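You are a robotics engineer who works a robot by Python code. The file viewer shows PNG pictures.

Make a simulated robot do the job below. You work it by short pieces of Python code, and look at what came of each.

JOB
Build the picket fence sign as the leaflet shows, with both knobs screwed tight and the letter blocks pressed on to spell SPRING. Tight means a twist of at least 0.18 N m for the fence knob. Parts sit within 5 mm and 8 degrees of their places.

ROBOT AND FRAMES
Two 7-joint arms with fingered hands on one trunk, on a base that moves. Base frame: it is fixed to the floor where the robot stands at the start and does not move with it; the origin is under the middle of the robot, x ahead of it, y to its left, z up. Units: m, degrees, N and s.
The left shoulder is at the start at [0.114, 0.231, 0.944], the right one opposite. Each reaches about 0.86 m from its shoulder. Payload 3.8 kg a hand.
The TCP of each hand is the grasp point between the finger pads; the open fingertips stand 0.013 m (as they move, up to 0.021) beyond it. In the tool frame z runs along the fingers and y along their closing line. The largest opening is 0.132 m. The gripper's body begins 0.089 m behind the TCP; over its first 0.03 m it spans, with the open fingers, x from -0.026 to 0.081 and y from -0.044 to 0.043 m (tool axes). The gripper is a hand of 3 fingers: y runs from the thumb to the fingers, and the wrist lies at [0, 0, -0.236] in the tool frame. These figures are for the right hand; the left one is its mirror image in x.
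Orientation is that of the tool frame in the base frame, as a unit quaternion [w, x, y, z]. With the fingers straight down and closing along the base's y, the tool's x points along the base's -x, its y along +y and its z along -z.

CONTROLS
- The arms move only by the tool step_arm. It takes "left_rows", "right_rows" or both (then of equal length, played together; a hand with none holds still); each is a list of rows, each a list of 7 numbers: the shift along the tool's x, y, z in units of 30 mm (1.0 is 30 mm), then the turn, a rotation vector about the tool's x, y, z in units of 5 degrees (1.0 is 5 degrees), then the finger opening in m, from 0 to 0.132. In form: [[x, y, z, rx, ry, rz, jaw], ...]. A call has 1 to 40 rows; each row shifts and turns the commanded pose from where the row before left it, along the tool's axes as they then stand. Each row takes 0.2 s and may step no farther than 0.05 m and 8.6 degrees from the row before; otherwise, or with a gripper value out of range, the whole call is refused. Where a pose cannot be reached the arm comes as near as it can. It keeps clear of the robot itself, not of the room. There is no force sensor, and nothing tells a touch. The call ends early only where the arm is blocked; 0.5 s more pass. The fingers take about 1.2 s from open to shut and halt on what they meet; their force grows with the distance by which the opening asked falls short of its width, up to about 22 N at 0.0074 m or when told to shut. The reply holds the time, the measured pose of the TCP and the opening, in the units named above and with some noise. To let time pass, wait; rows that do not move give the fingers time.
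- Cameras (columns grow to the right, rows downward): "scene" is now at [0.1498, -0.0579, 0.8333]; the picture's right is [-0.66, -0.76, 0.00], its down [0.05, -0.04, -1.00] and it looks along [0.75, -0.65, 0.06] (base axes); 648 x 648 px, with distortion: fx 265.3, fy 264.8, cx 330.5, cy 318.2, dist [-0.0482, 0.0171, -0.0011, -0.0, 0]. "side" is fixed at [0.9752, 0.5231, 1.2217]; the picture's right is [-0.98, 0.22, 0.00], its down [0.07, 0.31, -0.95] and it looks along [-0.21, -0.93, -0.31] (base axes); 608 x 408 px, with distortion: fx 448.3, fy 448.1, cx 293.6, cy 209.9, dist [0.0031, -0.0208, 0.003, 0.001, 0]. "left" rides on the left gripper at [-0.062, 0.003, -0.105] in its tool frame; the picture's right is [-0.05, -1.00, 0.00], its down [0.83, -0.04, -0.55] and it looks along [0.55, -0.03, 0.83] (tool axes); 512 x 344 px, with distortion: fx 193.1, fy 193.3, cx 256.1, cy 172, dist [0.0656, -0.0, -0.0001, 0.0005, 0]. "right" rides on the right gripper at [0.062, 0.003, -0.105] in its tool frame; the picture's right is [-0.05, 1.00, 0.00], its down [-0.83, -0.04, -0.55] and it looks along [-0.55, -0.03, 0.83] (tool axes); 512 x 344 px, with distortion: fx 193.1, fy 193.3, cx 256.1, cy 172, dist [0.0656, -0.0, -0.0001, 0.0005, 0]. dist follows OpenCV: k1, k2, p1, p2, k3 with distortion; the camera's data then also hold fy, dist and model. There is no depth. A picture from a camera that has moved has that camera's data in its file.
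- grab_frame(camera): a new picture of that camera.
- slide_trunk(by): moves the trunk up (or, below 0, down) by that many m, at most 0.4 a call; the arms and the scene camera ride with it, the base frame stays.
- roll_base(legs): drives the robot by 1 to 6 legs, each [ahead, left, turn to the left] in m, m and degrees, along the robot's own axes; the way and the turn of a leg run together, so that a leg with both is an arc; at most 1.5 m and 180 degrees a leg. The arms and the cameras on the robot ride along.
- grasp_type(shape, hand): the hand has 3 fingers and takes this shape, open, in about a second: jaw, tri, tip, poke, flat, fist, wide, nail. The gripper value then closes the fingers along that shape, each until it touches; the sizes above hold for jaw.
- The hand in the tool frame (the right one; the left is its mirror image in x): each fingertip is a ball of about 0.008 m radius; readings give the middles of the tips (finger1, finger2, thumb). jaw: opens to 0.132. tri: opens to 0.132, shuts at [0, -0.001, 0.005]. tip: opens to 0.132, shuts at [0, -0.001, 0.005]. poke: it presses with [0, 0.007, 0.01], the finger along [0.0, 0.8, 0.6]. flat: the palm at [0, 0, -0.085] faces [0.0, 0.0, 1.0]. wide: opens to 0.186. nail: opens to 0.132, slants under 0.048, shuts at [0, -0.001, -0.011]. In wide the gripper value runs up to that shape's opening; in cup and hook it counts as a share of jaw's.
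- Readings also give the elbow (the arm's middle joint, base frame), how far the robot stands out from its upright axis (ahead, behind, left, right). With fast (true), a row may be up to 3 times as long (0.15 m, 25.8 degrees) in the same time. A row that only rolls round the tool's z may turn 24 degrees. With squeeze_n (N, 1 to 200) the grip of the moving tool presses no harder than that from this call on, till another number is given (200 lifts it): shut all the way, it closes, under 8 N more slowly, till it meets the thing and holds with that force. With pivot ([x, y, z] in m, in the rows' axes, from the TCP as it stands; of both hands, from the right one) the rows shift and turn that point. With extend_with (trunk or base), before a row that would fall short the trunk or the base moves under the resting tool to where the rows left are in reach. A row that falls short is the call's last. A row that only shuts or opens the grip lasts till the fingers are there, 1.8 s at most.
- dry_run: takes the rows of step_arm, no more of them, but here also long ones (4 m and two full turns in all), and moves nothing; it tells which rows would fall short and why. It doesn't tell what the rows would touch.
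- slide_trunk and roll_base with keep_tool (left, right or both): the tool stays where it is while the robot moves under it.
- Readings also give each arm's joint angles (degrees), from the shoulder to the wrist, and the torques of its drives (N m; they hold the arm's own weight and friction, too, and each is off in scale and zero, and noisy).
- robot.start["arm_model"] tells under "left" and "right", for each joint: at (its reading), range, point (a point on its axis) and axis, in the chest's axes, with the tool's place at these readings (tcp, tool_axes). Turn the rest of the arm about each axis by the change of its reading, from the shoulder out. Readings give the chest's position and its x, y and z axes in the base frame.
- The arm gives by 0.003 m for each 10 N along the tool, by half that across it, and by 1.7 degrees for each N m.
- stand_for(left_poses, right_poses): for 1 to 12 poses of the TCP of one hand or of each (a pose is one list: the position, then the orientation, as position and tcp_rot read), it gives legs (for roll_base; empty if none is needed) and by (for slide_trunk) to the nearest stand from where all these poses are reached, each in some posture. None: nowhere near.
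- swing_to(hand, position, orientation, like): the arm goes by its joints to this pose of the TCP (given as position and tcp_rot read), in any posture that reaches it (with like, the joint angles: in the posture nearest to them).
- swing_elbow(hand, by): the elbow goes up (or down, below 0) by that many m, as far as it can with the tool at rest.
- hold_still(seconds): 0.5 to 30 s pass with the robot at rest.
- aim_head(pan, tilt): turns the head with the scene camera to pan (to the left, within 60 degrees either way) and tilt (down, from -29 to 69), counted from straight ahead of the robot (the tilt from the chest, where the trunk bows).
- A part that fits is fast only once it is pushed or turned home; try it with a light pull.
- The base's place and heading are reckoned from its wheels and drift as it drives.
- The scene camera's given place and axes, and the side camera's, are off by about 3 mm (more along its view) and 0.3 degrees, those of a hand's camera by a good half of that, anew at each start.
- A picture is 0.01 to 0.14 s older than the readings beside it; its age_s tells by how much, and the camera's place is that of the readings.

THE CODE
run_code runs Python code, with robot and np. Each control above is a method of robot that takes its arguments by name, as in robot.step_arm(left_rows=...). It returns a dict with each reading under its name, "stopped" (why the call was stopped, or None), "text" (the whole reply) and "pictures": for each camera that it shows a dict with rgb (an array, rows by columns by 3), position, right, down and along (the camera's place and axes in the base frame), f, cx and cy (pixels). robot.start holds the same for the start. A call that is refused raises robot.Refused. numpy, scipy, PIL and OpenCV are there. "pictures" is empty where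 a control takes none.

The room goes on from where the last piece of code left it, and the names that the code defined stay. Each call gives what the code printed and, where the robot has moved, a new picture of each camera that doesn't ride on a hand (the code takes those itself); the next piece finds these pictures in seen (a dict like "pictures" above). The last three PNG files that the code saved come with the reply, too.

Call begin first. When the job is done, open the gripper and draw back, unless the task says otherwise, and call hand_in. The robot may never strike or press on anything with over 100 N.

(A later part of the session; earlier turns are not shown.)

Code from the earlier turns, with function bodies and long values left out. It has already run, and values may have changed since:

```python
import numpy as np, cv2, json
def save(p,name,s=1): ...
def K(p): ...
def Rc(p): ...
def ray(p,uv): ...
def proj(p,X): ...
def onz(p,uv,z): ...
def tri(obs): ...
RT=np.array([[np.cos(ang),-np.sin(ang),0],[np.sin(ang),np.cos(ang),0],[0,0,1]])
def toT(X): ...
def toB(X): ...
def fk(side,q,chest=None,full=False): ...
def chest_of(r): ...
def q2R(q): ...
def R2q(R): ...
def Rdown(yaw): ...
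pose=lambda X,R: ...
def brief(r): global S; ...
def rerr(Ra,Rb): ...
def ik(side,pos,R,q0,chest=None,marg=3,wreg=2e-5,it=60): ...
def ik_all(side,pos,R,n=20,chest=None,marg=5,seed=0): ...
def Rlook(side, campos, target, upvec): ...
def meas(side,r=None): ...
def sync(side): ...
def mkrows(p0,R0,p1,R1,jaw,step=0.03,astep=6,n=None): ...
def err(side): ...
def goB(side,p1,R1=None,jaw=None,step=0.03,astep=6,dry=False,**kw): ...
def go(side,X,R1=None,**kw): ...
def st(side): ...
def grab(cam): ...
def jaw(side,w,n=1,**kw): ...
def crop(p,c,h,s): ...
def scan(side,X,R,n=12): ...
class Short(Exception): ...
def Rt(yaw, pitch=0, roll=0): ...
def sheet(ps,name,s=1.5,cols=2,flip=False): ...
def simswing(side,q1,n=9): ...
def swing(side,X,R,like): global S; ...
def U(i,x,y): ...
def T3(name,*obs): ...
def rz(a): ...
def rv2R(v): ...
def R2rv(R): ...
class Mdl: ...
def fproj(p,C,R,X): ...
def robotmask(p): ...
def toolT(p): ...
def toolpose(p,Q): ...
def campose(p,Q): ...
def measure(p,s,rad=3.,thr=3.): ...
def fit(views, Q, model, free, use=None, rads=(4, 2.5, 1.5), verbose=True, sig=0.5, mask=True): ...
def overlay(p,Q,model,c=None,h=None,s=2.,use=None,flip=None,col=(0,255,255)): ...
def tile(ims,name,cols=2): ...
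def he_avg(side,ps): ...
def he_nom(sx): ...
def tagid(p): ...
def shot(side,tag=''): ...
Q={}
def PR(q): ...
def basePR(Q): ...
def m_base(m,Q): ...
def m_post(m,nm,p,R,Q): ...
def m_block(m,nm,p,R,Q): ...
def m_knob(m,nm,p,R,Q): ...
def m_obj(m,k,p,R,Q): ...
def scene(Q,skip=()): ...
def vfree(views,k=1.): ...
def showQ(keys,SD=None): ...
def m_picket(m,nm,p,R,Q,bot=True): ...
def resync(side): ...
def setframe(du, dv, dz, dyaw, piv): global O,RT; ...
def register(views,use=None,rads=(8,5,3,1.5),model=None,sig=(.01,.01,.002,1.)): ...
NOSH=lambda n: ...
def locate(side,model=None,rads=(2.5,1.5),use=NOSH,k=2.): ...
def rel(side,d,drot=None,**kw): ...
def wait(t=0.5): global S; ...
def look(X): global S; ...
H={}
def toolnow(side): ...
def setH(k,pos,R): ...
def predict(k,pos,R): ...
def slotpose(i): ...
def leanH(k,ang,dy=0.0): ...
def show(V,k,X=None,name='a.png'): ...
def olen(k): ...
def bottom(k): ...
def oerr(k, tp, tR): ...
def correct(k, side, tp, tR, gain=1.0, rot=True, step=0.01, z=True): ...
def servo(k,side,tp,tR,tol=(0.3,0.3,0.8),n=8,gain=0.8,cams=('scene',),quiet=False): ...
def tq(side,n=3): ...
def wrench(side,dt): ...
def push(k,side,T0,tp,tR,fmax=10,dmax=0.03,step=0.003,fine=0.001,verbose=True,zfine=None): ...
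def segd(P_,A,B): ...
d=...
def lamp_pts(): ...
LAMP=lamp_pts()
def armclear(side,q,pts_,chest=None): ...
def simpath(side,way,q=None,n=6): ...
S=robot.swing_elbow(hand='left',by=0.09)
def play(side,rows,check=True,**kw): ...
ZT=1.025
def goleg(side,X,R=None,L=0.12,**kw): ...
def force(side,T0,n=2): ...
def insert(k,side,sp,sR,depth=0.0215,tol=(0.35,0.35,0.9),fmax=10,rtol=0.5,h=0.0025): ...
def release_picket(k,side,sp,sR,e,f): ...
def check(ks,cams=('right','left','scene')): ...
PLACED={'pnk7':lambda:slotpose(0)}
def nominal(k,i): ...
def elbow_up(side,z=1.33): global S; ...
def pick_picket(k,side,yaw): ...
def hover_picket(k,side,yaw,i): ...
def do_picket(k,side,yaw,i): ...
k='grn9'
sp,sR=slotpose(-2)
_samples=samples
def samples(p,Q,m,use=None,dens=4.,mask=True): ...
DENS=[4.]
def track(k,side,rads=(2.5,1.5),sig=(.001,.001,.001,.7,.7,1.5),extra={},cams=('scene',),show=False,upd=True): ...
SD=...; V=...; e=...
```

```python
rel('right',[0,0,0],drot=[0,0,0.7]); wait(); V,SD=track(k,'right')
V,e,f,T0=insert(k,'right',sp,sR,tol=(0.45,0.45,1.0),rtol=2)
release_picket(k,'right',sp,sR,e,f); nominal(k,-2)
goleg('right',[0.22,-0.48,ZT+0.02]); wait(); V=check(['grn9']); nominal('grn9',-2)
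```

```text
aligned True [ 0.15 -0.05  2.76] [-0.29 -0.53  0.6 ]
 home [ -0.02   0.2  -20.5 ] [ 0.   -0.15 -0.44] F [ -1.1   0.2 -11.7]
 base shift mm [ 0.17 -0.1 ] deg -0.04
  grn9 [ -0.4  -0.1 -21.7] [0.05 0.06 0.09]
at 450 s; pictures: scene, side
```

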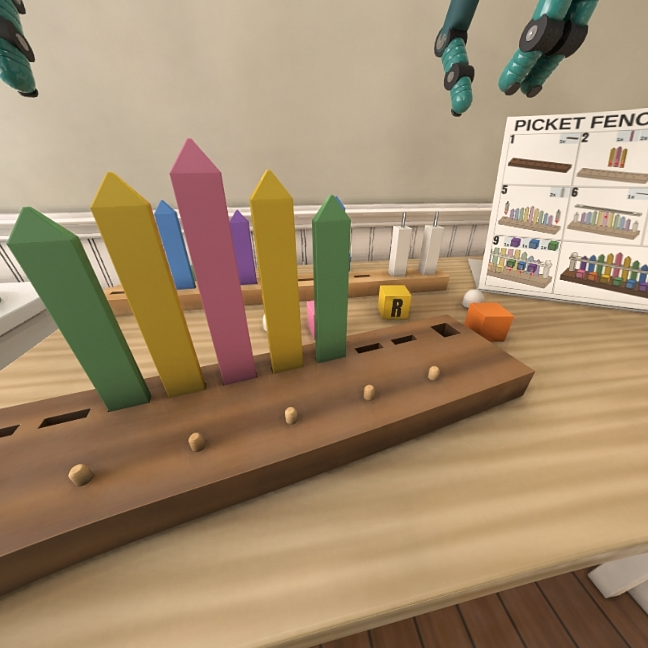

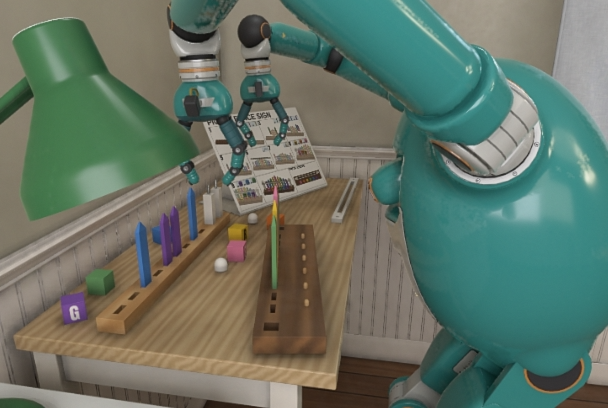

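```python
for k in ('blu3','pur5','pur6','blu8'): Q[k][3:]=[0,0,0.5]
def insert(k,side,sp,sR,depth=0.0215,tol=(0.35,0.35,0.9),fmax=10,rtol=0.5,h=0.0025):
    for attempt in range(3):
        e=oerr(k,sp,sR)
        correct(k,side,sp+[0,0,0.006],sR,rot=np.abs(e[1]).max()>rtol,step=0.008); wait()
        ok,V=servo(k,side,sp+[0,0,h],sR,tol=tol,quiet=True); e=oerr(k,sp,sR); print(' aligned',ok,e[0].round(2),e[1].round(2))
        T0=tq(side,3); d=e[0][2]/1000
        rel(side,[0,0,-d-0.0015],step=0.001); f=force(side,T0)
        if -f[0][2]<2.5: rel(side,[0,0,-0.0025],step=0.001); f=force(side,T0)
        if -f[0][2]<2.5: break
        print(' blocked',f[0].round(1)); rel(side,[0,0,0.012],step=0.003); wait()
        track(k,side,rads=(4,2,1.5),sig=(.002,.002,.002,2,2,3))
    else: raise Short('not in')
    f=push(k,side,T0,sp,sR,fmax=fmax,dmax=depth+0.004,step=0.004,fine=0.0015,verbose=False,zfine=-(depth*1000-4.5))
    V,SD=track(k,side); e=oerr(k,sp,sR); print(' home',e[0].round(2),e[1].round(2),'F',f[0].round(1))
    return V,e,f,T0
do_picket('blu8','right',90,-3)
goleg('right',[0.24,-0.50,ZT+0.02]); wait(); V=check(['blu8']); nominal('blu8',-3)
elbow_up('left')
do_picket('blu3','left',90,3)
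goleg('left',[0.22,-0.12,ZT+0.02]); wait(); V=check(['blu3']); nominal('blu3',3)
```

```text
grasp err [0.7 0.2 0.2]
 width 0.0061 [[0.0122, 0.0119, 0.0043], [-0.0123, 0.0124, 0.0056], [-0.0003, -0.0066, 0.0038]]
right T [ 0.169  -0.3753  0.9517] err mm [-0.4 -0.6  0.5] deg [ 0.21  0.17 -0.28] w 0.006 q [110.6, 57.3, -76.5, 118.2, -77.0, 86.9, 74.8] elb [ 0.13 -0.67  1.2 ]
fit n [119, 101] mad [0.23, 0.16]
 hover [-1.4  0.1 26.8] [-0.07  0.3  -1.8 ] H [ -0.9   5.2 -51.4]
 hover2 [ 0.1  0.6 15.5] [0.05 0.22 0.14]
 aligned True [-0.38 -0.14  2.62] [ 0.14  0.38 -0.07]
 home [ -0.03   0.2  -21.14] [0.04 0.78 0.31] F [ -0.9   0.8 -14. ]
 base shift mm [-0.32 -0.22] deg 0.05
  blu8 [ -0.2  -0.3 -21.3] [0.09 0.08 0.57]
 grasp err [0.4 0.5 0.2]
 width 0.0029 [[-0.0121, 0.0108, 0.005], [0.0121, 0.0105, 0.0066], [-0.0001, -0.0103, 0.0045]]
left T [ 0.126  -0.1407  0.9529] err mm [ 2.4 -1.7  1.7] deg [ 0.08 -0.29  0.06] w 0.003 q [140.8, 68.4, -112.8, 131.3, -67.6, 63.7, 88.5] elb [0.05 0.12 1.31]
fit n [175, 90] mad [0.12, 0.17]
 hover [ 2.5 -0.4 28.2] [ 1.2  -0.18  2.4 ] H [  1.2   2.8 -50.9]
 hover2 [-1.9  0.9 14.3] [-0.05  0.43  0.06]
 aligned True [ 0.   -0.25  3.07] [-0.73  0.39  0.91]
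 home [ -0.09   0.45 -20.79] [0.34 0.88 0.56] F [ -0.9   2.4 -10.7]
 base shift mm [-0.18 -0.22] deg 0.01
  blu3 [  1.4   0.5 -21.3] [ 0.32 -0.69  0.22]
at 536 s; pictures: scene, side
```

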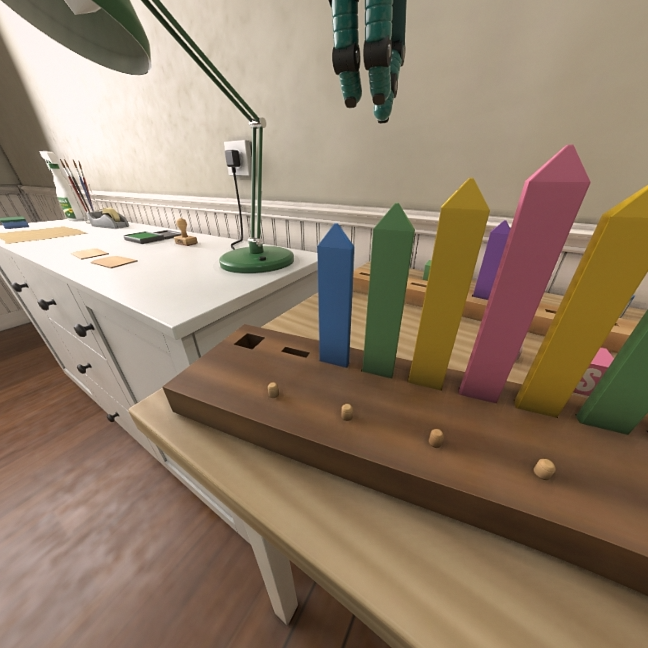

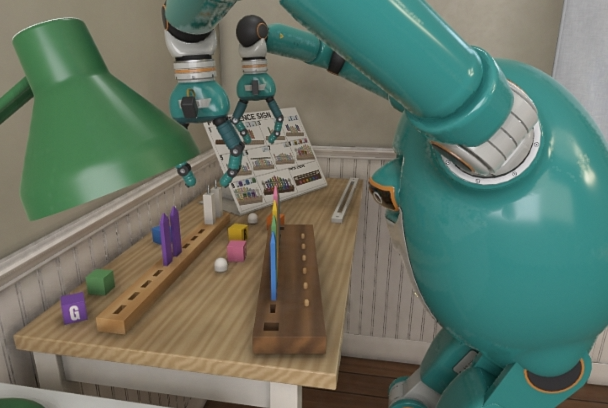

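```python
goleg('right',[0.22,-0.56,1.05]); elbow_up('left')
do_picket('pur5','left',90,4)
goleg('left',[0.16,-0.06,ZT+0.02]); elbow_up('left'); wait(); V=check(['pur5']); nominal('pur5',4)
do_picket('pur6','right',90,-4)
goleg('right',[0.24,-0.52,ZT+0.02]); wait(); V=check(['pur6']); nominal('pur6',-4)
```

```text
grasp err [ 0.8 -0.2  1.9]
 grasp err [ 0.8 -0.   2.1]
 grasp err [-0.1 -0.6  2.1]
 width 0.0042 [[-0.0124, 0.0103, 0.0043], [0.0114, 0.0113, 0.0051], [-0.0004, -0.0069, 0.0035]]
left T [ 0.1149 -0.1007  0.939 ] err mm [-0.9  0.2  1. ] deg [-0.01 -0.26 -0.04] w 0.0036 q [142.4, 75.3, -118.9, 135.2, -70.9, 62.6, 84.8] elb [0.03 0.15 1.3 ]
fit n [171, 78] mad [0.17, 0.15]
 hover [-0.6 -0.7 29.4] [ 0.04 -0.3   0.43] H [ -1.2   4.  -50.2]
 aligned True [-0.35  0.4   2.53] [-0.2  -0.27  0.76]
 home [  0.11   0.12 -20.59] [0.45 0.32 0.13] F [ -0.6  -1.4 -10.8]
 base shift mm [ 0.03 -0.62] deg -0.02
  pur5 [  0.3   0.  -21.5] [-0.05  0.14 -0.92]
 grasp err [0.8 1.4 0.4]
 grasp err [ 0.6 -0.1  0.6]
 width 0.0044 [[0.0119, 0.0088, 0.0051], [-0.0117, 0.0086, 0.0048], [0.0003, -0.0103, 0.0042]]
right T [ 0.1785 -0.4135  0.9371] err mm [1.5 1.4 0.6] deg [ 0.13 -0.3   0.05] w 0.0045 q [101.4, 62.4, -67.8, 120.8, -81.3, 91.8, 71.3] elb [ 0.12 -0.7   1.16]
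fit n [169, 109] mad [0.31, 0.11]
 hover [ 2.1  0.7 26. ] [-0.35  0.05 -1.19] H [ -1.    2.2 -50.4]
 hover2 [-1.  -1.  15.8] [0.16 0.68 0.08]
 aligned True [-0.09  0.36  2.87] [ 0.45  0.63 -0.4 ]
 home [  0.03   0.52 -20.94] [0.24 0.86 0.1 ] F [ -0.8  -2.6 -15. ]
 base shift mm [-0.09  0.37] deg -0.01
  pur6 [  0.    0.5 -21.4] [ 0.18 -0.02 -0.26]
at 629 s; pictures: scene, side
```

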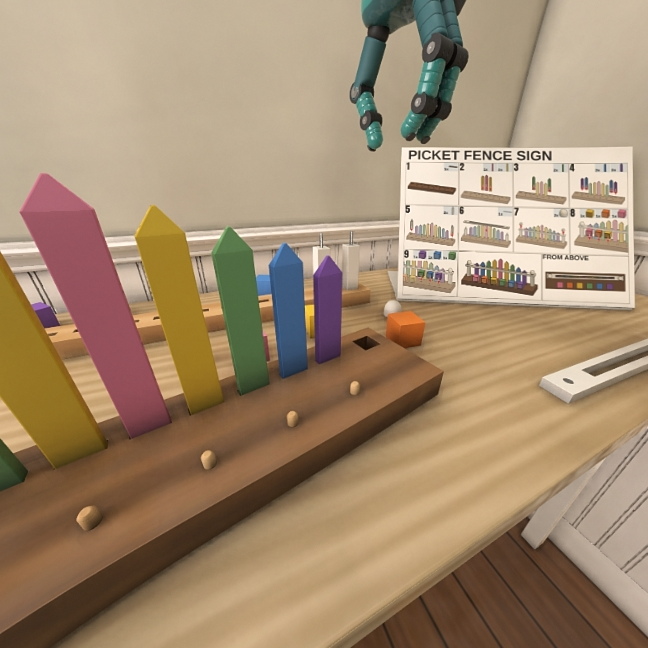

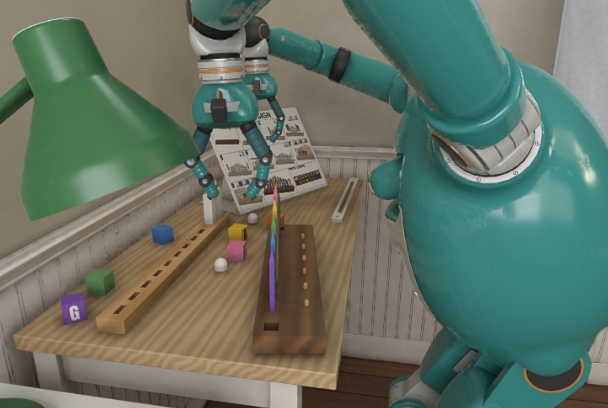

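```python
def holepose(s): p,R=basePR(Q); return p+R@[0,s*Q['bd'][7],0],R
Q['postA'][3:]=[0,0,0.5]; Q['postB'][3:]=[0,0,0.5]; Q['postA'][2]=Q['postB'][2]=0.904
Q['ql']=np.array([-0.004])
def pick_post(k,side,yaw):
    G=Q[k][:3]-[0,0,0.028]; Rg=Rt(yaw+0.5)
    goleg(side,[G[0],G[1],0.97],Rg,jaw=0.05)
    go(side,G,step=0.015); wait()
    for i in range(5):
        pos,R,p=locate(side); e=(pos-G)*1000; print(' grasp err',e.round(1))
        if (np.abs(e[:2])<[0.7,0.5]).all() or i==4: break
        if np.abs(e).max()>6: raise Short('grasp err')
        rel(side,-e*[1,1,0]/1000*0.8); wait()
    setH(k,pos,R); leanH(k,1.5,0.0005)
    return G,p
k='postB'; G,p=pick_post(k,'right',90); look(G); ps=shot('scene'); st('right')
tile([overlay(p,Q,scene,(256,160),(90,110),3.5),overlay(ps,Q,scene,G,(50,55),7)],'a.png')
```

```text
grasp err [0.8 0.9 1.8]
 grasp err [-0.4  0.   2.9]
right T [ 0.3725 -0.5427  0.8794] err mm [0.6 0.4 3.4] deg [ 0.19 -0.13 -0.04] w 0.0497 q [93.4, 59.9, -68.4, 76.5, -90.8, 87.7, 37.5] elb [ 0.12 -0.7   1.13]
at 636 s; pictures: scene, side, a.png
```

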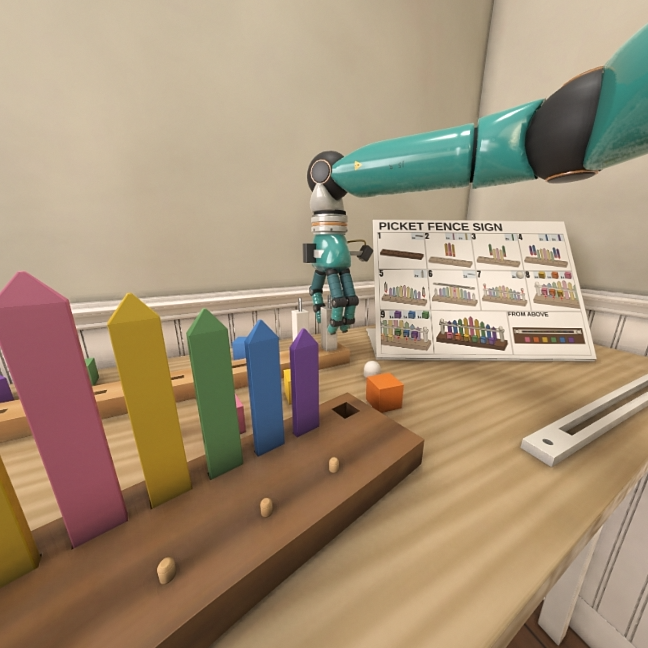

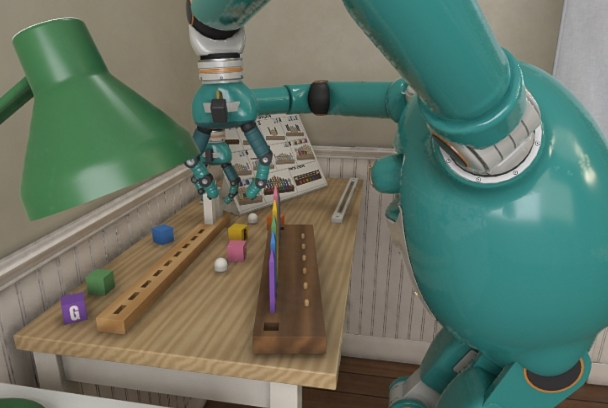

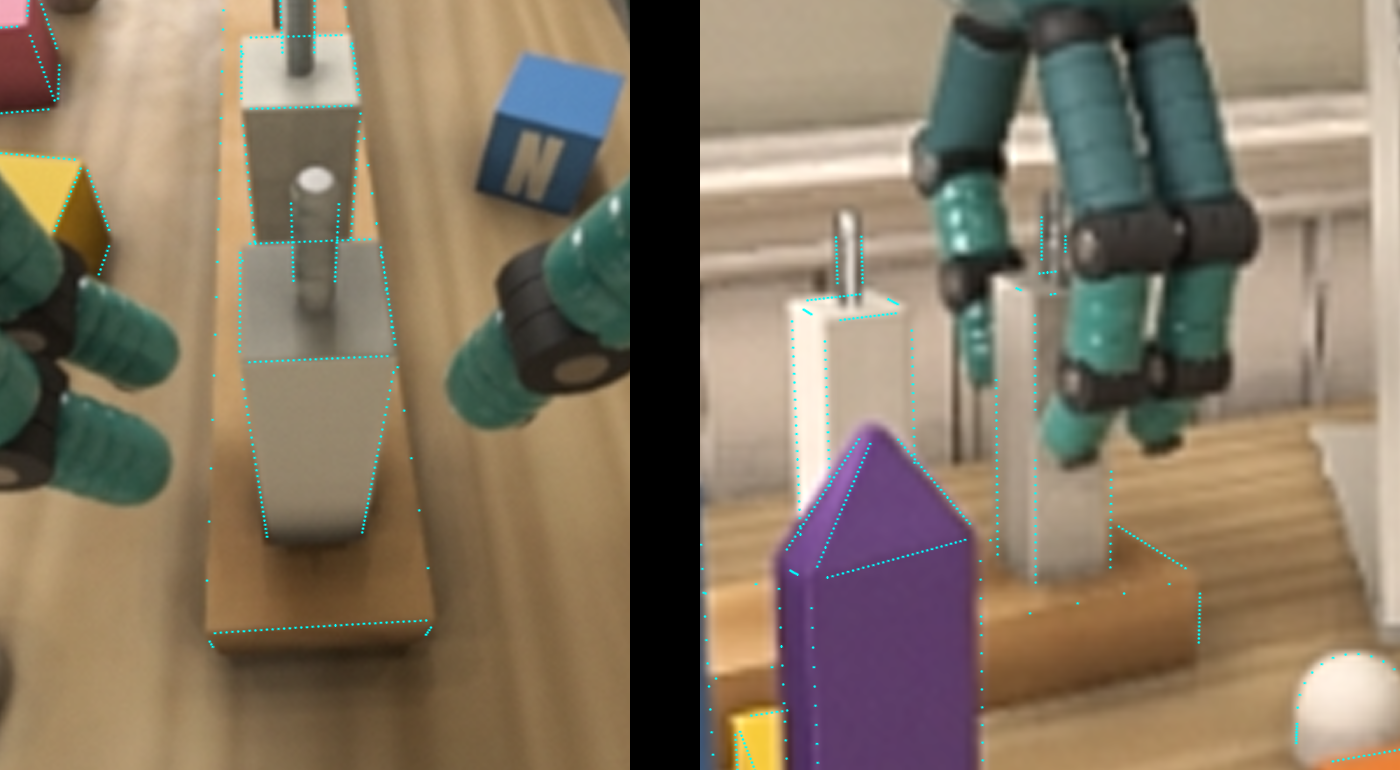

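```python
jaw('right',0.0); print(S['right_gripper_width'],S['right_fingertips'])
rel('right',[0,0,0.03],step=0.006); p=toolnow('right')[0]; go('right',[p[0],p[1],0.98],step=0.02)
sp,sR=holepose(-1)
goleg('right',[sp[0],sp[1],0.98],Rt(90+Q['base'][3])); look(sp+[0,0,0.03])
predict(k,*toolnow('right')); correct(k,'right',sp+[0,0,0.02],sR,step=0.015); wait(); st('right')
V,SD=track(k,'right',rads=(7,4,2,1.5),sig=(.002,.002,.002,2,2,2),extra={'ql':[.004]},show=True); e=oerr(k,sp,sR); print(' hover',e[0].round(1),e[1].round(2),'H',(H[k][0]*1000).round(1),Q['ql'],SD['ql'])
tile([overlay(V[0],Q,scene,(256,160),(70,110),3.5),overlay(V[1],Q,scene,sp+[0,0,0.05],(50,65),6)],'a.png')
```

```text
0.0186 [[0.0116, 0.017, 0.0046], [-0.0121, 0.0182, 0.0051], [-0.0002, -0.0154, 0.0033]]
right T [ 0.1853 -0.4657  0.9239] err mm [-0.5  1.3  0.1] deg [ 0.04 -0.37 -0.32] w 0.0186 q [95.9, 71.4, -65.7, 123.4, -83.8, 90.1, 64.4] elb [ 0.08 -0.75  1.16]
fit n [140, 125] mad [0.11, 0.15]
 hover [ 0.3  0.4 22.1] [ 0.04 -0.25  2.16] H [  0.4   1.3 -26.4] [-0.0045] [0.0002]
at 646 s; pictures: scene, side, a.png
```

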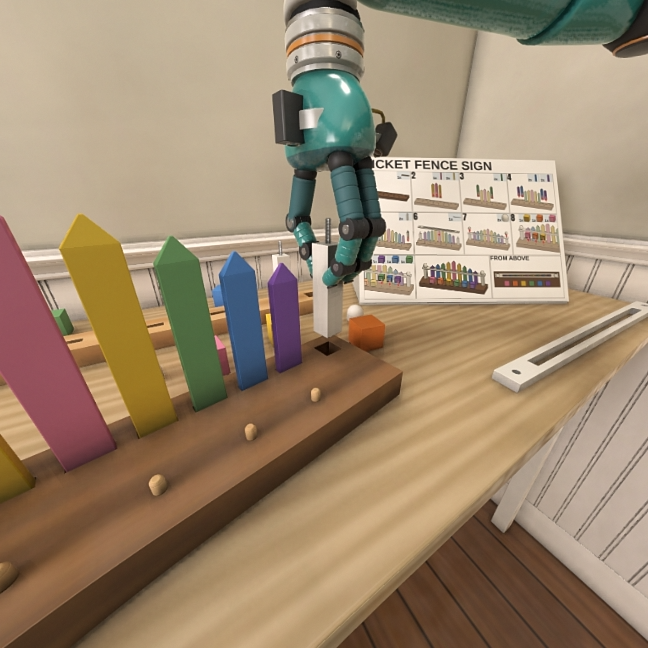

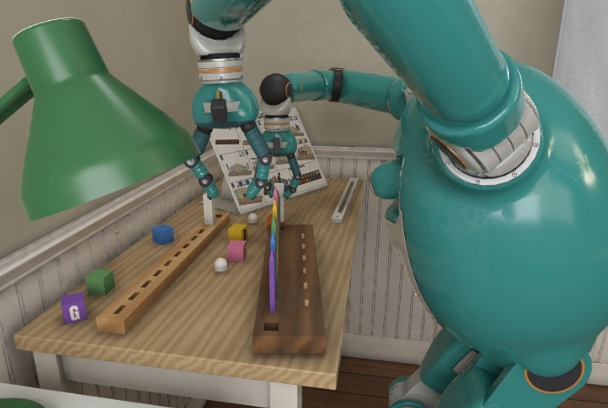

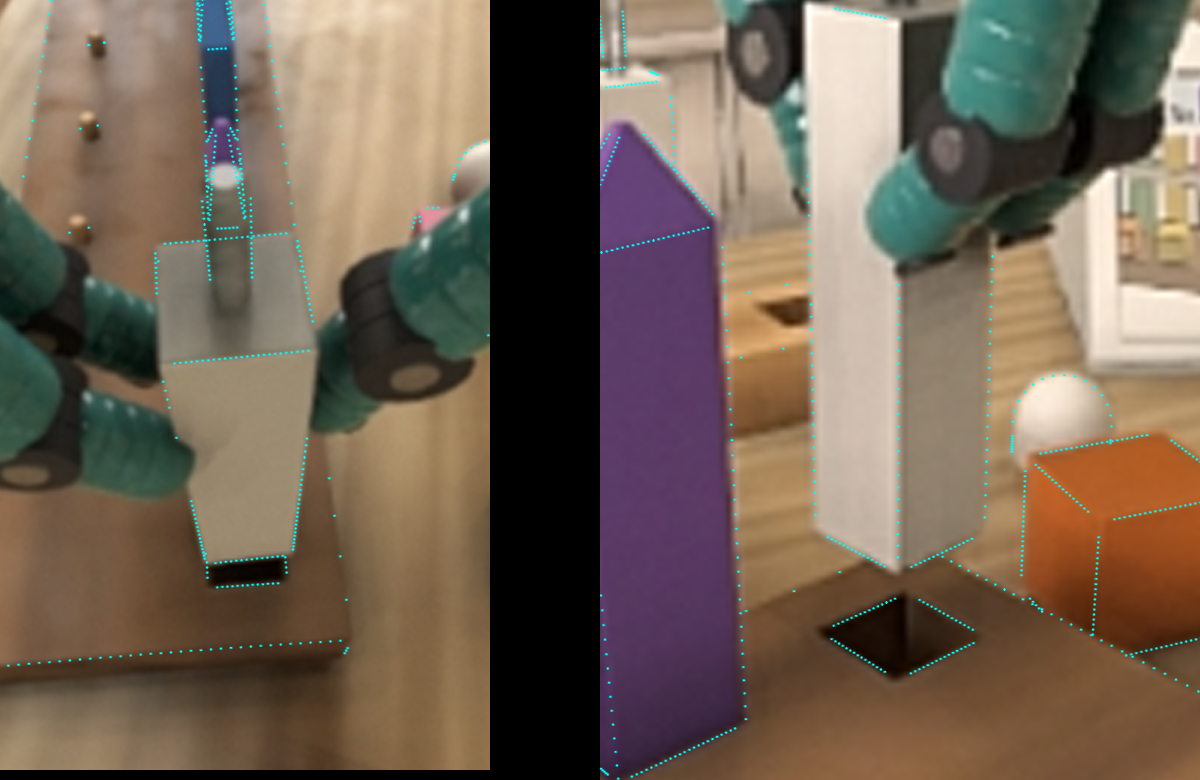

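```python
correct(k,'right',sp+[0,0,0.010],sR); wait(); V,SD=track(k,'right'); print(oerr(k,sp,sR))
ok,V=servo(k,'right',sp+[0,0,0.0025],sR,tol=(0.35,0.35,1.0)); T0=tq('right')
f=push(k,'right',T0,sp,sR,fmax=8,dmax=0.034,step=0.002,fine=0.001)
V,SD=track(k,'right'); e=oerr(k,sp,sR); print(' home',e[0].round(2),e[1].round(2),'F',f[0].round(1),(H[k][0]*1000).round(1))
```

```text
(array([-0.5536,  0.4878, 10.8297]), array([0.0685, 0.2607, 0.7119]))
  servo [-0.56  0.49  8.32] [0.07 0.26 0.72]
Traceback (most recent call last):
  File "code52", line 3, in <module>
    ok,V=servo(k,'right',sp+[0,0,0.0025],sR,tol=(0.35,0.35,1.0)); T0=tq('right')
         ~~~~~^^^^^^^^^^^^^^^^^^^^^^^^^^^^^^^^^^^^^^^^^^^^^^^^^^
  File "code31", line 7, in servo
    if np.abs(e[0]).max()>8: raise Short('large error')
                             ^^^^^^^^^^^^^^^^^^^^^^^^^^
Short: large error
at 648 s; pictures: scene, side
```

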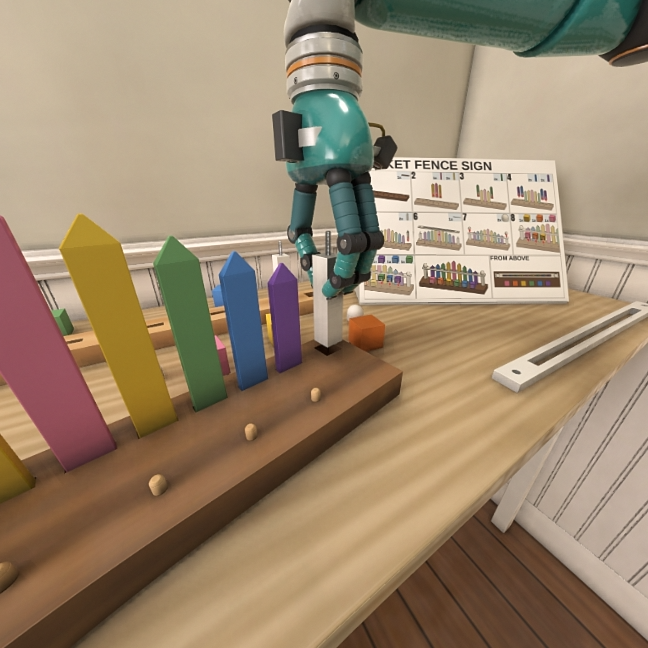

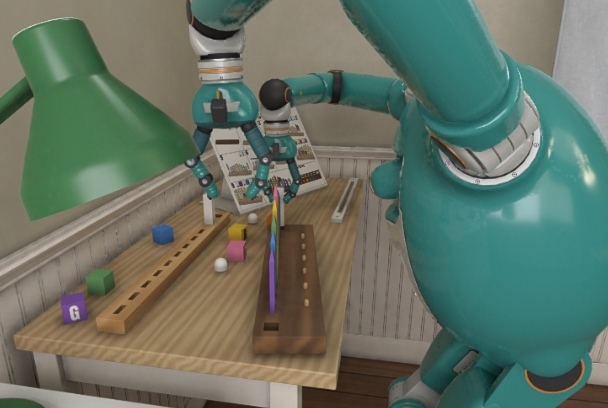

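```python
correct(k,'right',sp+[0,0,0.004],sR); wait()
ok,V=servo(k,'right',sp+[0,0,0.0025],sR,tol=(0.35,0.35,1.0)); T0=tq('right')
f=push(k,'right',T0,sp,sR,fmax=8,dmax=0.034,step=0.002,fine=0.001)
V,SD=track(k,'right'); e=oerr(k,sp,sR); print(' home',e[0].round(2),e[1].round(2),'F',f[0].round(1),(H[k][0]*1000).round(1))
```

```text
servo [-0.54  0.69  2.11] [ 0.13  0.22 -0.35]
  servo [-0.44 -0.7   0.04] [ 0.18  0.23 -0.17]
  servo [ 0.25 -0.05 -0.01] [ 0.18  0.24 -0.28]
  d 0.0 z 0.8 F [-0.1 -0.2 -0. ] [ 0.06 -0.02 -0.  ]
  d 2.0 z 0.6 F [-0.2  0.3  0.1] [-0.08 -0.02 -0.  ]
  d 4.0 z -1.8 F [-0.3  0.   0.2] [-0.02 -0.06  0.  ]
  d 6.0 z -2.9 F [-0.3  0.5 -0.8] [-0.21 -0.07 -0.03]
  d 8.0 z -4.3 F [-0.4 -0.1 -0.2] [-0.03 -0.07  0.  ]
  d 10.0 z -6.9 F [-1.  -0.4 -0.1] [ 0.05 -0.17 -0.01]
  d 12.0 z -9.2 F [-1.  -0.1 -0.4] [-0.02 -0.14 -0.01]
  d 14.0 z -10.7 F [-1.2 -0.7 -0.2] [ 0.13 -0.2  -0.01]
  d 16.0 z -13.4 F [-1.3 -0.8 -0.1] [ 0.13 -0.24 -0.01]
  d 18.0 z -16.0 F [-1.8 -0.3 -0.2] [ 0.07 -0.2  -0.02]
  d 20.0 z -17.3 F [-1.7 -0.3 -0.1] [ 0.07 -0.21 -0.01]
  d 22.0 z -18.7 F [-1.7 -0.4 -0.2] [ 0.09 -0.27 -0.  ]
  d 24.0 z -19.0 F [-1.3 -0.2 -3.5] [ 0.04 -0.28 -0.01]
  d 25.0 z -19.1 F [-1.3 -0.3 -6.5] [ 0.11 -0.33 -0.02]
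  d 26.0 z -19.3 F [-0.9  0.1 -9.5] [ 0.09 -0.31 -0.  ]
 home [ -0.     0.1  -20.03] [-0.07  0.63 -0.21] F [-0.9  0.1 -9.5] [  0.3   0.6 -26.7]
at 669 s; pictures: scene, side
```

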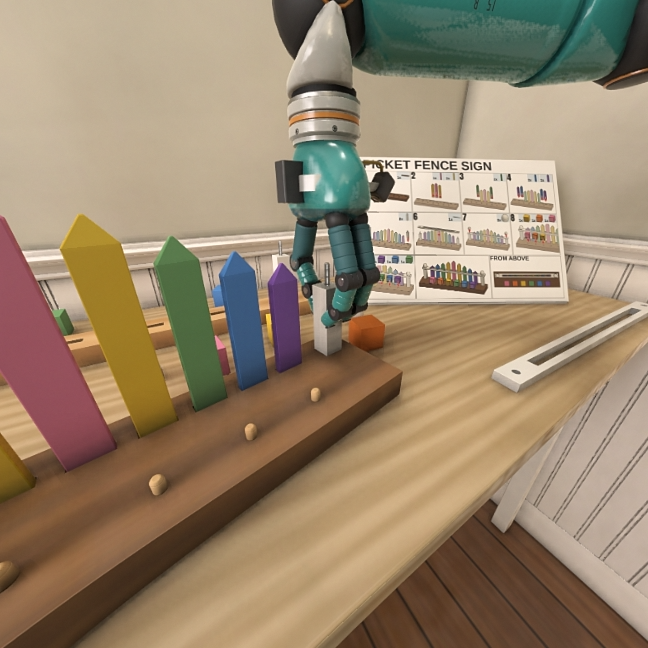

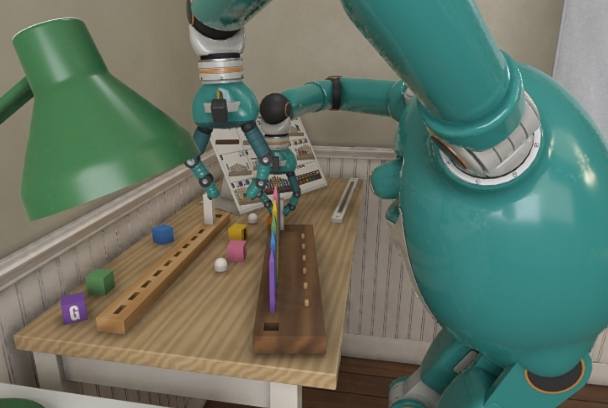

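```python
for i in range(6):
    rel('right',[0,0,-0.001]); f=force('right',T0); V,SD=track(k,'right'); e=oerr(k,sp,sR); print(e[0].round(2),e[1].round(2),'F',f[0].round(1),(H[k][0]*1000).round(1))
    if -f[0][2]>22: break
```

```text
[ -0.01   0.16 -20.35] [ 0.03  0.16 -0.08] F [ -1.3  -1.5 -12.3] [  0.3   0.8 -26.8]
[  0.15   0.06 -20.12] [-0.07  0.39 -0.14] F [  0.5   0.7 -15.2] [  0.3   0.7 -27.1]
[  0.12   0.12 -20.42] [-0.02 -0.03 -0.22] F [ -0.6  -0.7 -17.8] [  0.3   1.1 -27.3]
[  0.13   0.08 -20.15] [-0.05  0.19 -0.12] F [  1.3   0.2 -18.7] [  0.4   1.2 -27.4]
[  0.21   0.05 -20.44] [-0.07 -0.05 -0.22] F [ -0.7  -1.2 -20.9] [  0.4   1.2 -27.7]
[  0.25  -0.01 -21.27] [ 0.19 -0.02  1.61] F [  0.1  -2.5 -14.1] [  2.6   1.5 -30.3]
at 676 s; pictures: scene, side
```

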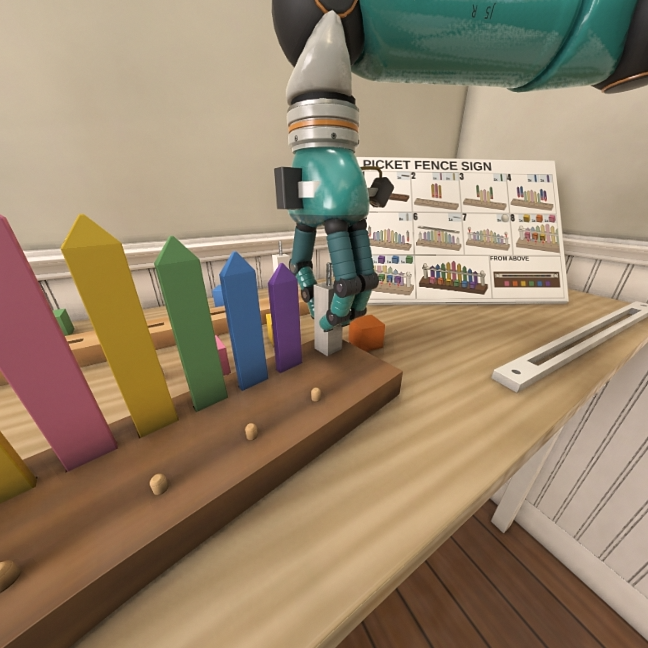

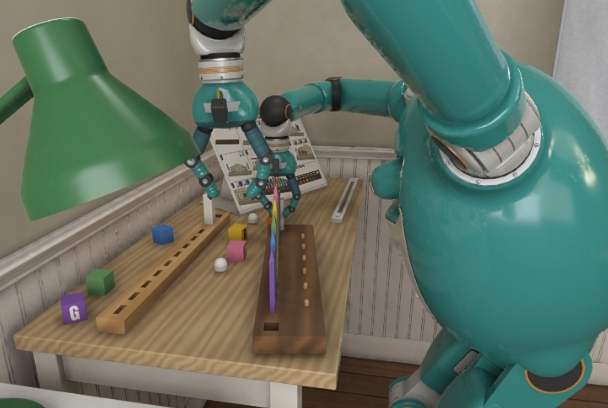

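```python
for i in range(9):
    rel('right',[0,0,0.001]); f=force('right',T0); V,SD=track(k,'right',rads=(4,2,1.5)); e=oerr(k,sp,sR); print(e[0].round(2),e[1].round(2),'F',f[0].round(1),(H[k][0]*1000).round(1))
    if f[0][2]>4 or e[0][2]>-18.5: break
tile([overlay(V[0],Q,scene,(256,160),(70,110),3.5),overlay(V[1],Q,scene,sp+[0,0,0.05],(50,65),6)],'a.png')
```

```text
[  0.27   0.36 -19.9 ] [1.23 0.03 1.25] F [  0.9  -4.7 -13.1] [  3.5   1.5 -31.5]
[  0.32   0.39 -19.89] [ 1.3  -0.06  1.18] F [ -0.6  -4.7 -10.4] [  3.6   1.4 -31.5]
[  0.28   0.37 -19.9 ] [ 1.35 -0.09  0.99] F [-1.2 -4.9 -7.6] [  3.6   1.4 -31.3]
[  0.32   0.38 -20.03] [ 1.38 -0.1   1.02] F [-1.  -4.6 -7.5] [  3.6   1.4 -31.3]
[  0.18   0.52 -19.75] [ 1.77 -0.01  0.81] F [-1.9 -5.2 -2.6] [  3.9   1.2 -31. ]
[  0.22   0.54 -19.76] [ 1.81 -0.03  0.75] F [-1.6 -4.8 -2.4] [  3.9   1.2 -31.1]
[  0.27   0.6  -19.73] [2.15 0.02 0.58] F [-2.2 -5.7  0.5] [  4.    1.1 -30.9]
[  0.26   0.57 -19.53] [2.15 0.18 0.34] F [-1.2 -4.4  3.5] [  4.    1.  -30.7]
[  0.27   0.58 -19.53] [2.18 0.22 0.35] F [-1.  -3.7  4. ] [  4.1   1.  -30.6]
at 684 s; pictures: scene, side, a.png
```

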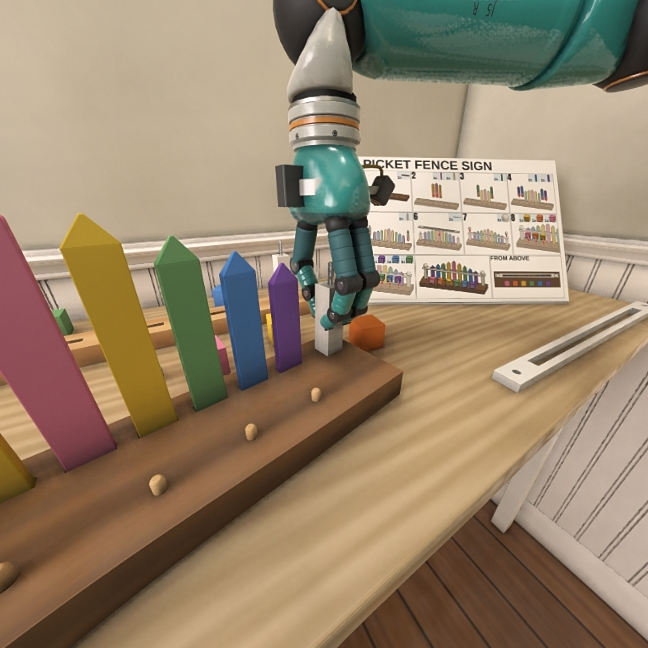

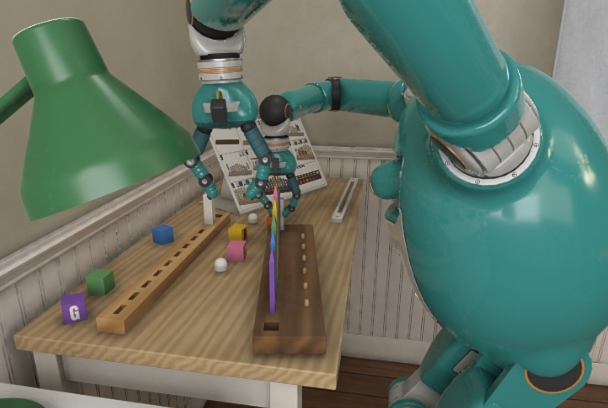

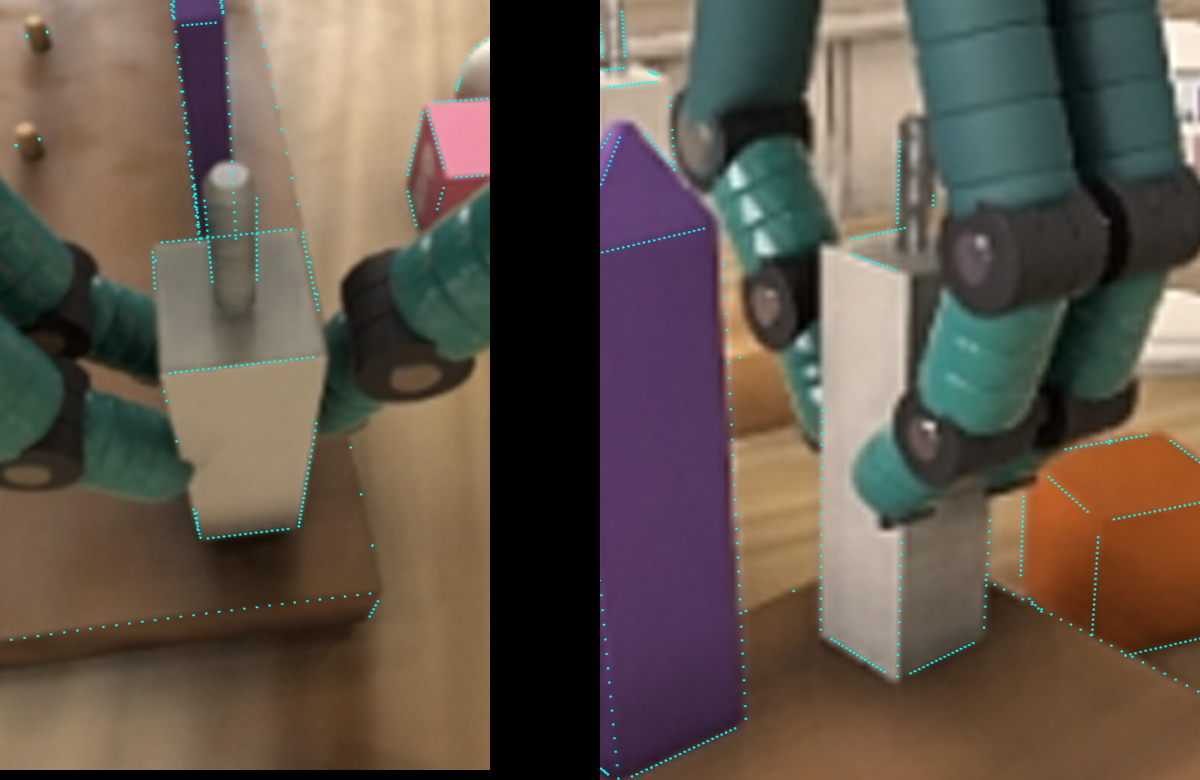

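```python
rel('right',[0,0.001,-0.0015]); jaw('right',0.05); p=toolnow('right')[0]; go('right',[p[0],p[1],0.97],step=0.015); wait()
def nomp(k,s,dep=0.020): sp,sR=holepose(s); Q[k]=np.r_[sp+[0,0,olen(k)-dep],0,0,Q['base'][3]]; PLACED[k]=lambda:holepose(s)
nomp('postB',-1); V=check(['postB','pur6'],cams=('right','scene')); nominal('pur6',-4)
hp,hR=holepose(1)
elbow_up('left'); goleg('left',[0.10,-0.05,0.99],Rt(100.9),jaw=0.10); elbow_up('left'); go('left',[0.10,-0.05,0.93],step=0.02); wait(); st('left')
pos,R,p=locate('left')
def hole_m(dep):
    def f(Q):
        m=Mdl(); d=Q['bd']; m.rect('hole',hp,hR,-d[8],d[8],-d[8],d[8],0); m.rect('floor',hp,hR,-d[8],d[8],-d[8],d[8],-dep); return m
    return f
g=dict(p); g['rgb']=np.clip(255*(p['rgb']/255.)**0.55*1.5,0,255).astype(np.uint8); g['mask']=np.zeros((344,512),np.uint8)
tile([overlay(g,Q,None,hp,(22,22),11),overlay(g,Q,hole_m(0.020),hp,(22,22),11),overlay(g,Q,hole_m(0.024),hp,(22,22),11)],'a.png',3)
```

```text
base shift mm [-0.04  0.41] deg 0.01
  postB [ -0.1   0.7 -19.9] [ 0.   -0.01  0.25]
  pur6 [  0.2   0.3 -21.2] [ 0.04 -0.19 -0.15]
left T [ 0.1011 -0.0519  0.9316] err mm [ 1.1 -1.9  1.6] deg [-0.1   0.05  0.13] w 0.0991 q [147.5, 86.0, -128.5, 141.1, -78.2, 63.0, 81.3] elb [-0.02  0.19  1.3 ]
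at 692 s; pictures: scene, side, a.png
```

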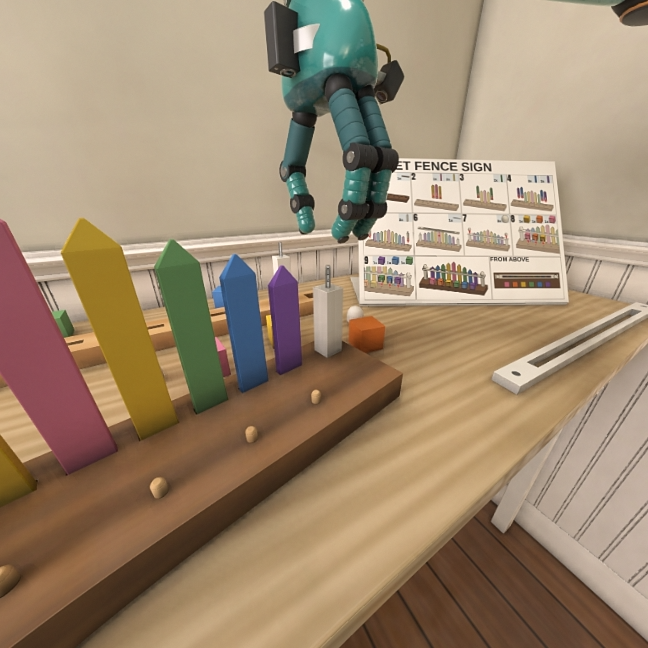

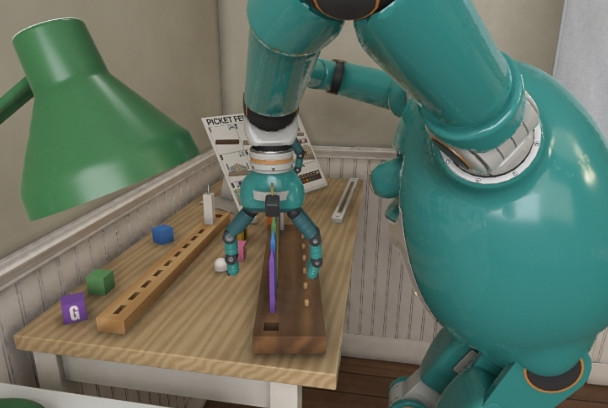

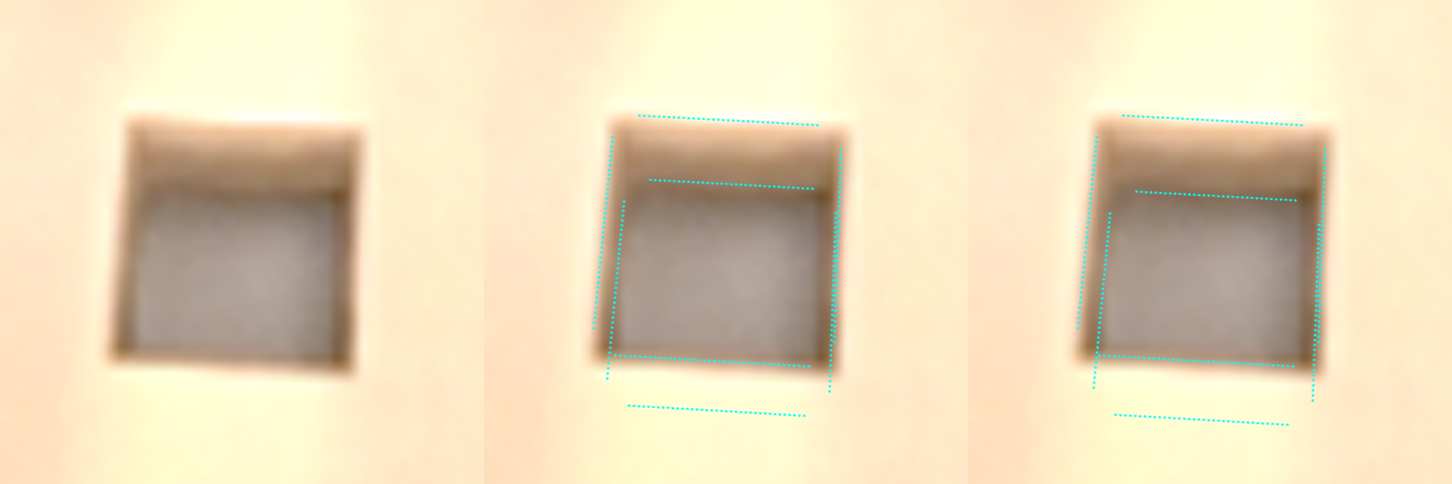

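```python
go('left',[0.11,-0.05,0.99],step=0.02); go('left',[0.17,-0.04,1.0],jaw=0.07); go('left',[0.17,-0.04,1.0],Rt(10.9)); elbow_up('left')
go('left',[0.155,-0.038,0.875],step=0.015); wait(); st('left')
pos,R,p=locate('left')
g=dict(p); g['mask']=np.zeros((344,512),np.uint8); g.pop('flt',None)
g['rgb']=np.clip(255*(p['rgb']/255.)**0.7*1.2,0,255).astype(np.uint8)
tile([overlay(g,Q,None,hp,(22,22),11),overlay(g,Q,hole_m(0.020),hp,(22,22),11),overlay(g,Q,hole_m(0.022),hp,(22,22),11)],'a.png',3)
C,Rcm=campose(p,Q); d=Q['bd'][8]
for nm,z in (('top',0),('18',-.018),('20',-.02),('22',-.022),('24',-.024)): print(nm,fproj(p,C,Rcm,np.array([hp+hR@[-d,0,z]]))[0].round(2))
print('near',fproj(p,C,Rcm,np.array([hp+hR@[d,0,0]]))[0].round(2))
u=fproj(p,C,Rcm,np.array([hp+hR@[-d,0,0]]))[0]
for y in range(int(u[1])-24,int(u[1])+4): print(y,p['rgb'][y,int(u[0])-3:int(u[0])+4].mean(0).round(0),end='; ')
```

```text
clearance 0.021
Traceback (most recent call last):
  File "code57", line 3, in <module>
    go('left',[0.155,-0.038,0.875],step=0.015); wait(); st('left')
    ~~^^^^^^^^^^^^^^^^^^^^^^^^^^^^^^^^^^^^^^^^
  File "code8", line 37, in go
    def go(side,X,R1=None,**kw): return goB(side,toB(X),R1,**kw)
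                                        ~~~^^^^^^^^^^^^^^^^^^^^^
  File "code8", line 36, in goB
    return play(side,rows,**kw)
  File "code38", line 7, in play
    if c<0.025: raise Short('near obstacle')
                ^^^^^^^^^^^^^^^^^^^^^^^^^^^^
Short: near obstacle
at 701 s; pictures: scene, side
```

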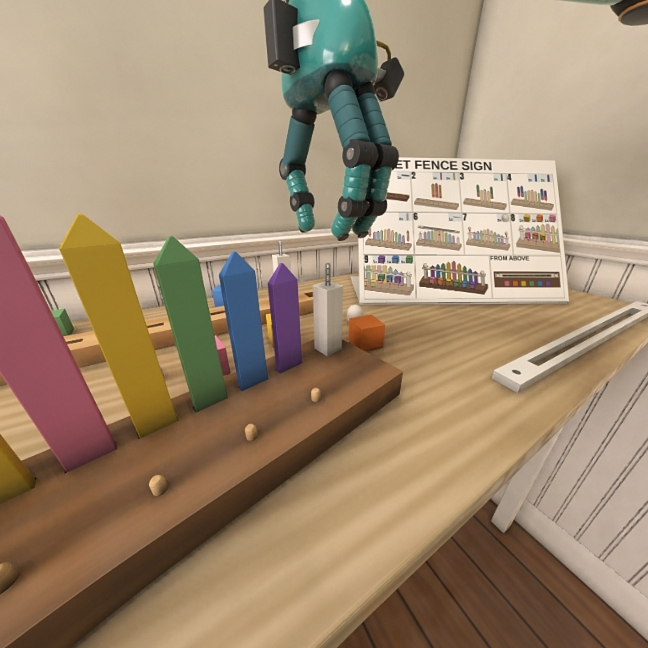

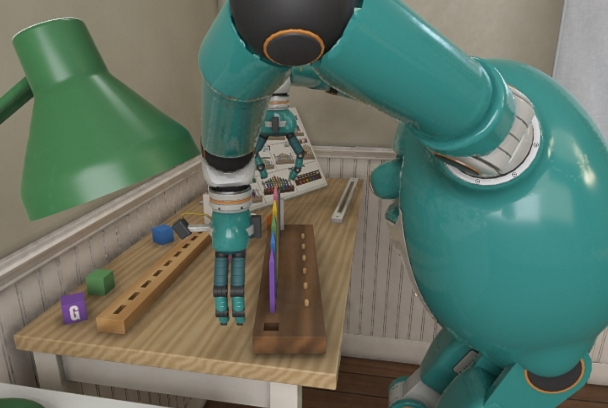

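```python
st('left'); S=robot.swing_elbow(hand='left',by=0.04); st('left'); print(armclear('left',S['left_joint angles'],LAMP)); wait()
pos,R,p=locate('left')
g=dict(p); g['mask']=np.zeros((344,512),np.uint8); g.pop('flt',None)
g['rgb']=np.clip(255*(p['rgb']/255.)**0.7*1.2,0,255).astype(np.uint8)
tile([overlay(g,Q,None,hp,(22,22),11),overlay(g,Q,hole_m(0.020),hp,(22,22),11),overlay(g,Q,hole_m(0.022),hp,(22,22),11)],'a.png',3)
C,Rcm=campose(p,Q); d=Q['bd'][8]
for nm,z in (('top',0),('18',-.018),('20',-.02),('22',-.022),('24',-.024)): print(nm,fproj(p,C,Rcm,np.array([hp+hR@[-d,0,z]]))[0].round(2))
print('near',fproj(p,C,Rcm,np.array([hp+hR@[d,0,0]]))[0].round(2))
u=fproj(p,C,Rcm,np.array([hp+hR@[-d,0,0]]))[0]
for y in range(int(u[1])-24,int(u[1])+4): print(y,p['rgb'][y,int(u[0])-3:int(u[0])+4].mean(0).round(0),end='; ')
```

```text
left T [ 0.1582 -0.0408  0.8772] err mm [ 3.2 -2.8  2.2] deg [-0.03  0.11  0.24] w 0.0693 q [132.7, 80.2, -124.0, 129.4, -83.3, 58.5, -13.6] elb [0.03 0.18 1.27]
left T [ 0.1583 -0.0402  0.8776] err mm [ 3.3 -2.2  2.6] deg [-0.03  0.11  0.24] w 0.0693 q [145.2, 73.1, -141.5, 128.7, -78.5, 47.5, -15.9] elb [0.03 0.15 1.31]
0.05510098692896533
top [251.78 191.57]
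18 [252.03 180.93]
20 [252.06 179.84]
22 [252.09 178.77]
24 [252.11 177.72]
near [252.79 173.17]
167 [129. 100.  79.]; 168 [130. 100.  79.]; 169 [132. 101.  79.]; 170 [135. 103.  79.]; 171 [140. 109.  84.]; 172 [139. 111.  89.]; 173 [105.  83.  67.]; 174 [64. 50. 39.]; 175 [51. 42. 35.]; 176 [49. 41. 35.]; 177 [47. 39. 34.]; 178 [45. 36. 32.]; 179 [25. 17. 14.]; 180 [12.  4.  1.]; 181 [16.  6.  2.]; 182 [18.  8.  3.]; 183 [20.  8.  4.]; 184 [21.  9.  4.]; 185 [21. 10.  4.]; 186 [22. 11.  4.]; 187 [23. 12.  5.]; 188 [26. 15.  8.]; 189 [30. 17.  9.]; 190 [31. 17.  7.]; 191 [53. 35. 20.]; 192 [111.  86.  67.]; 193 [133. 104.  80.]; 194 [131. 100.  76.];
at 703 s; pictures: scene, side, a.png
```

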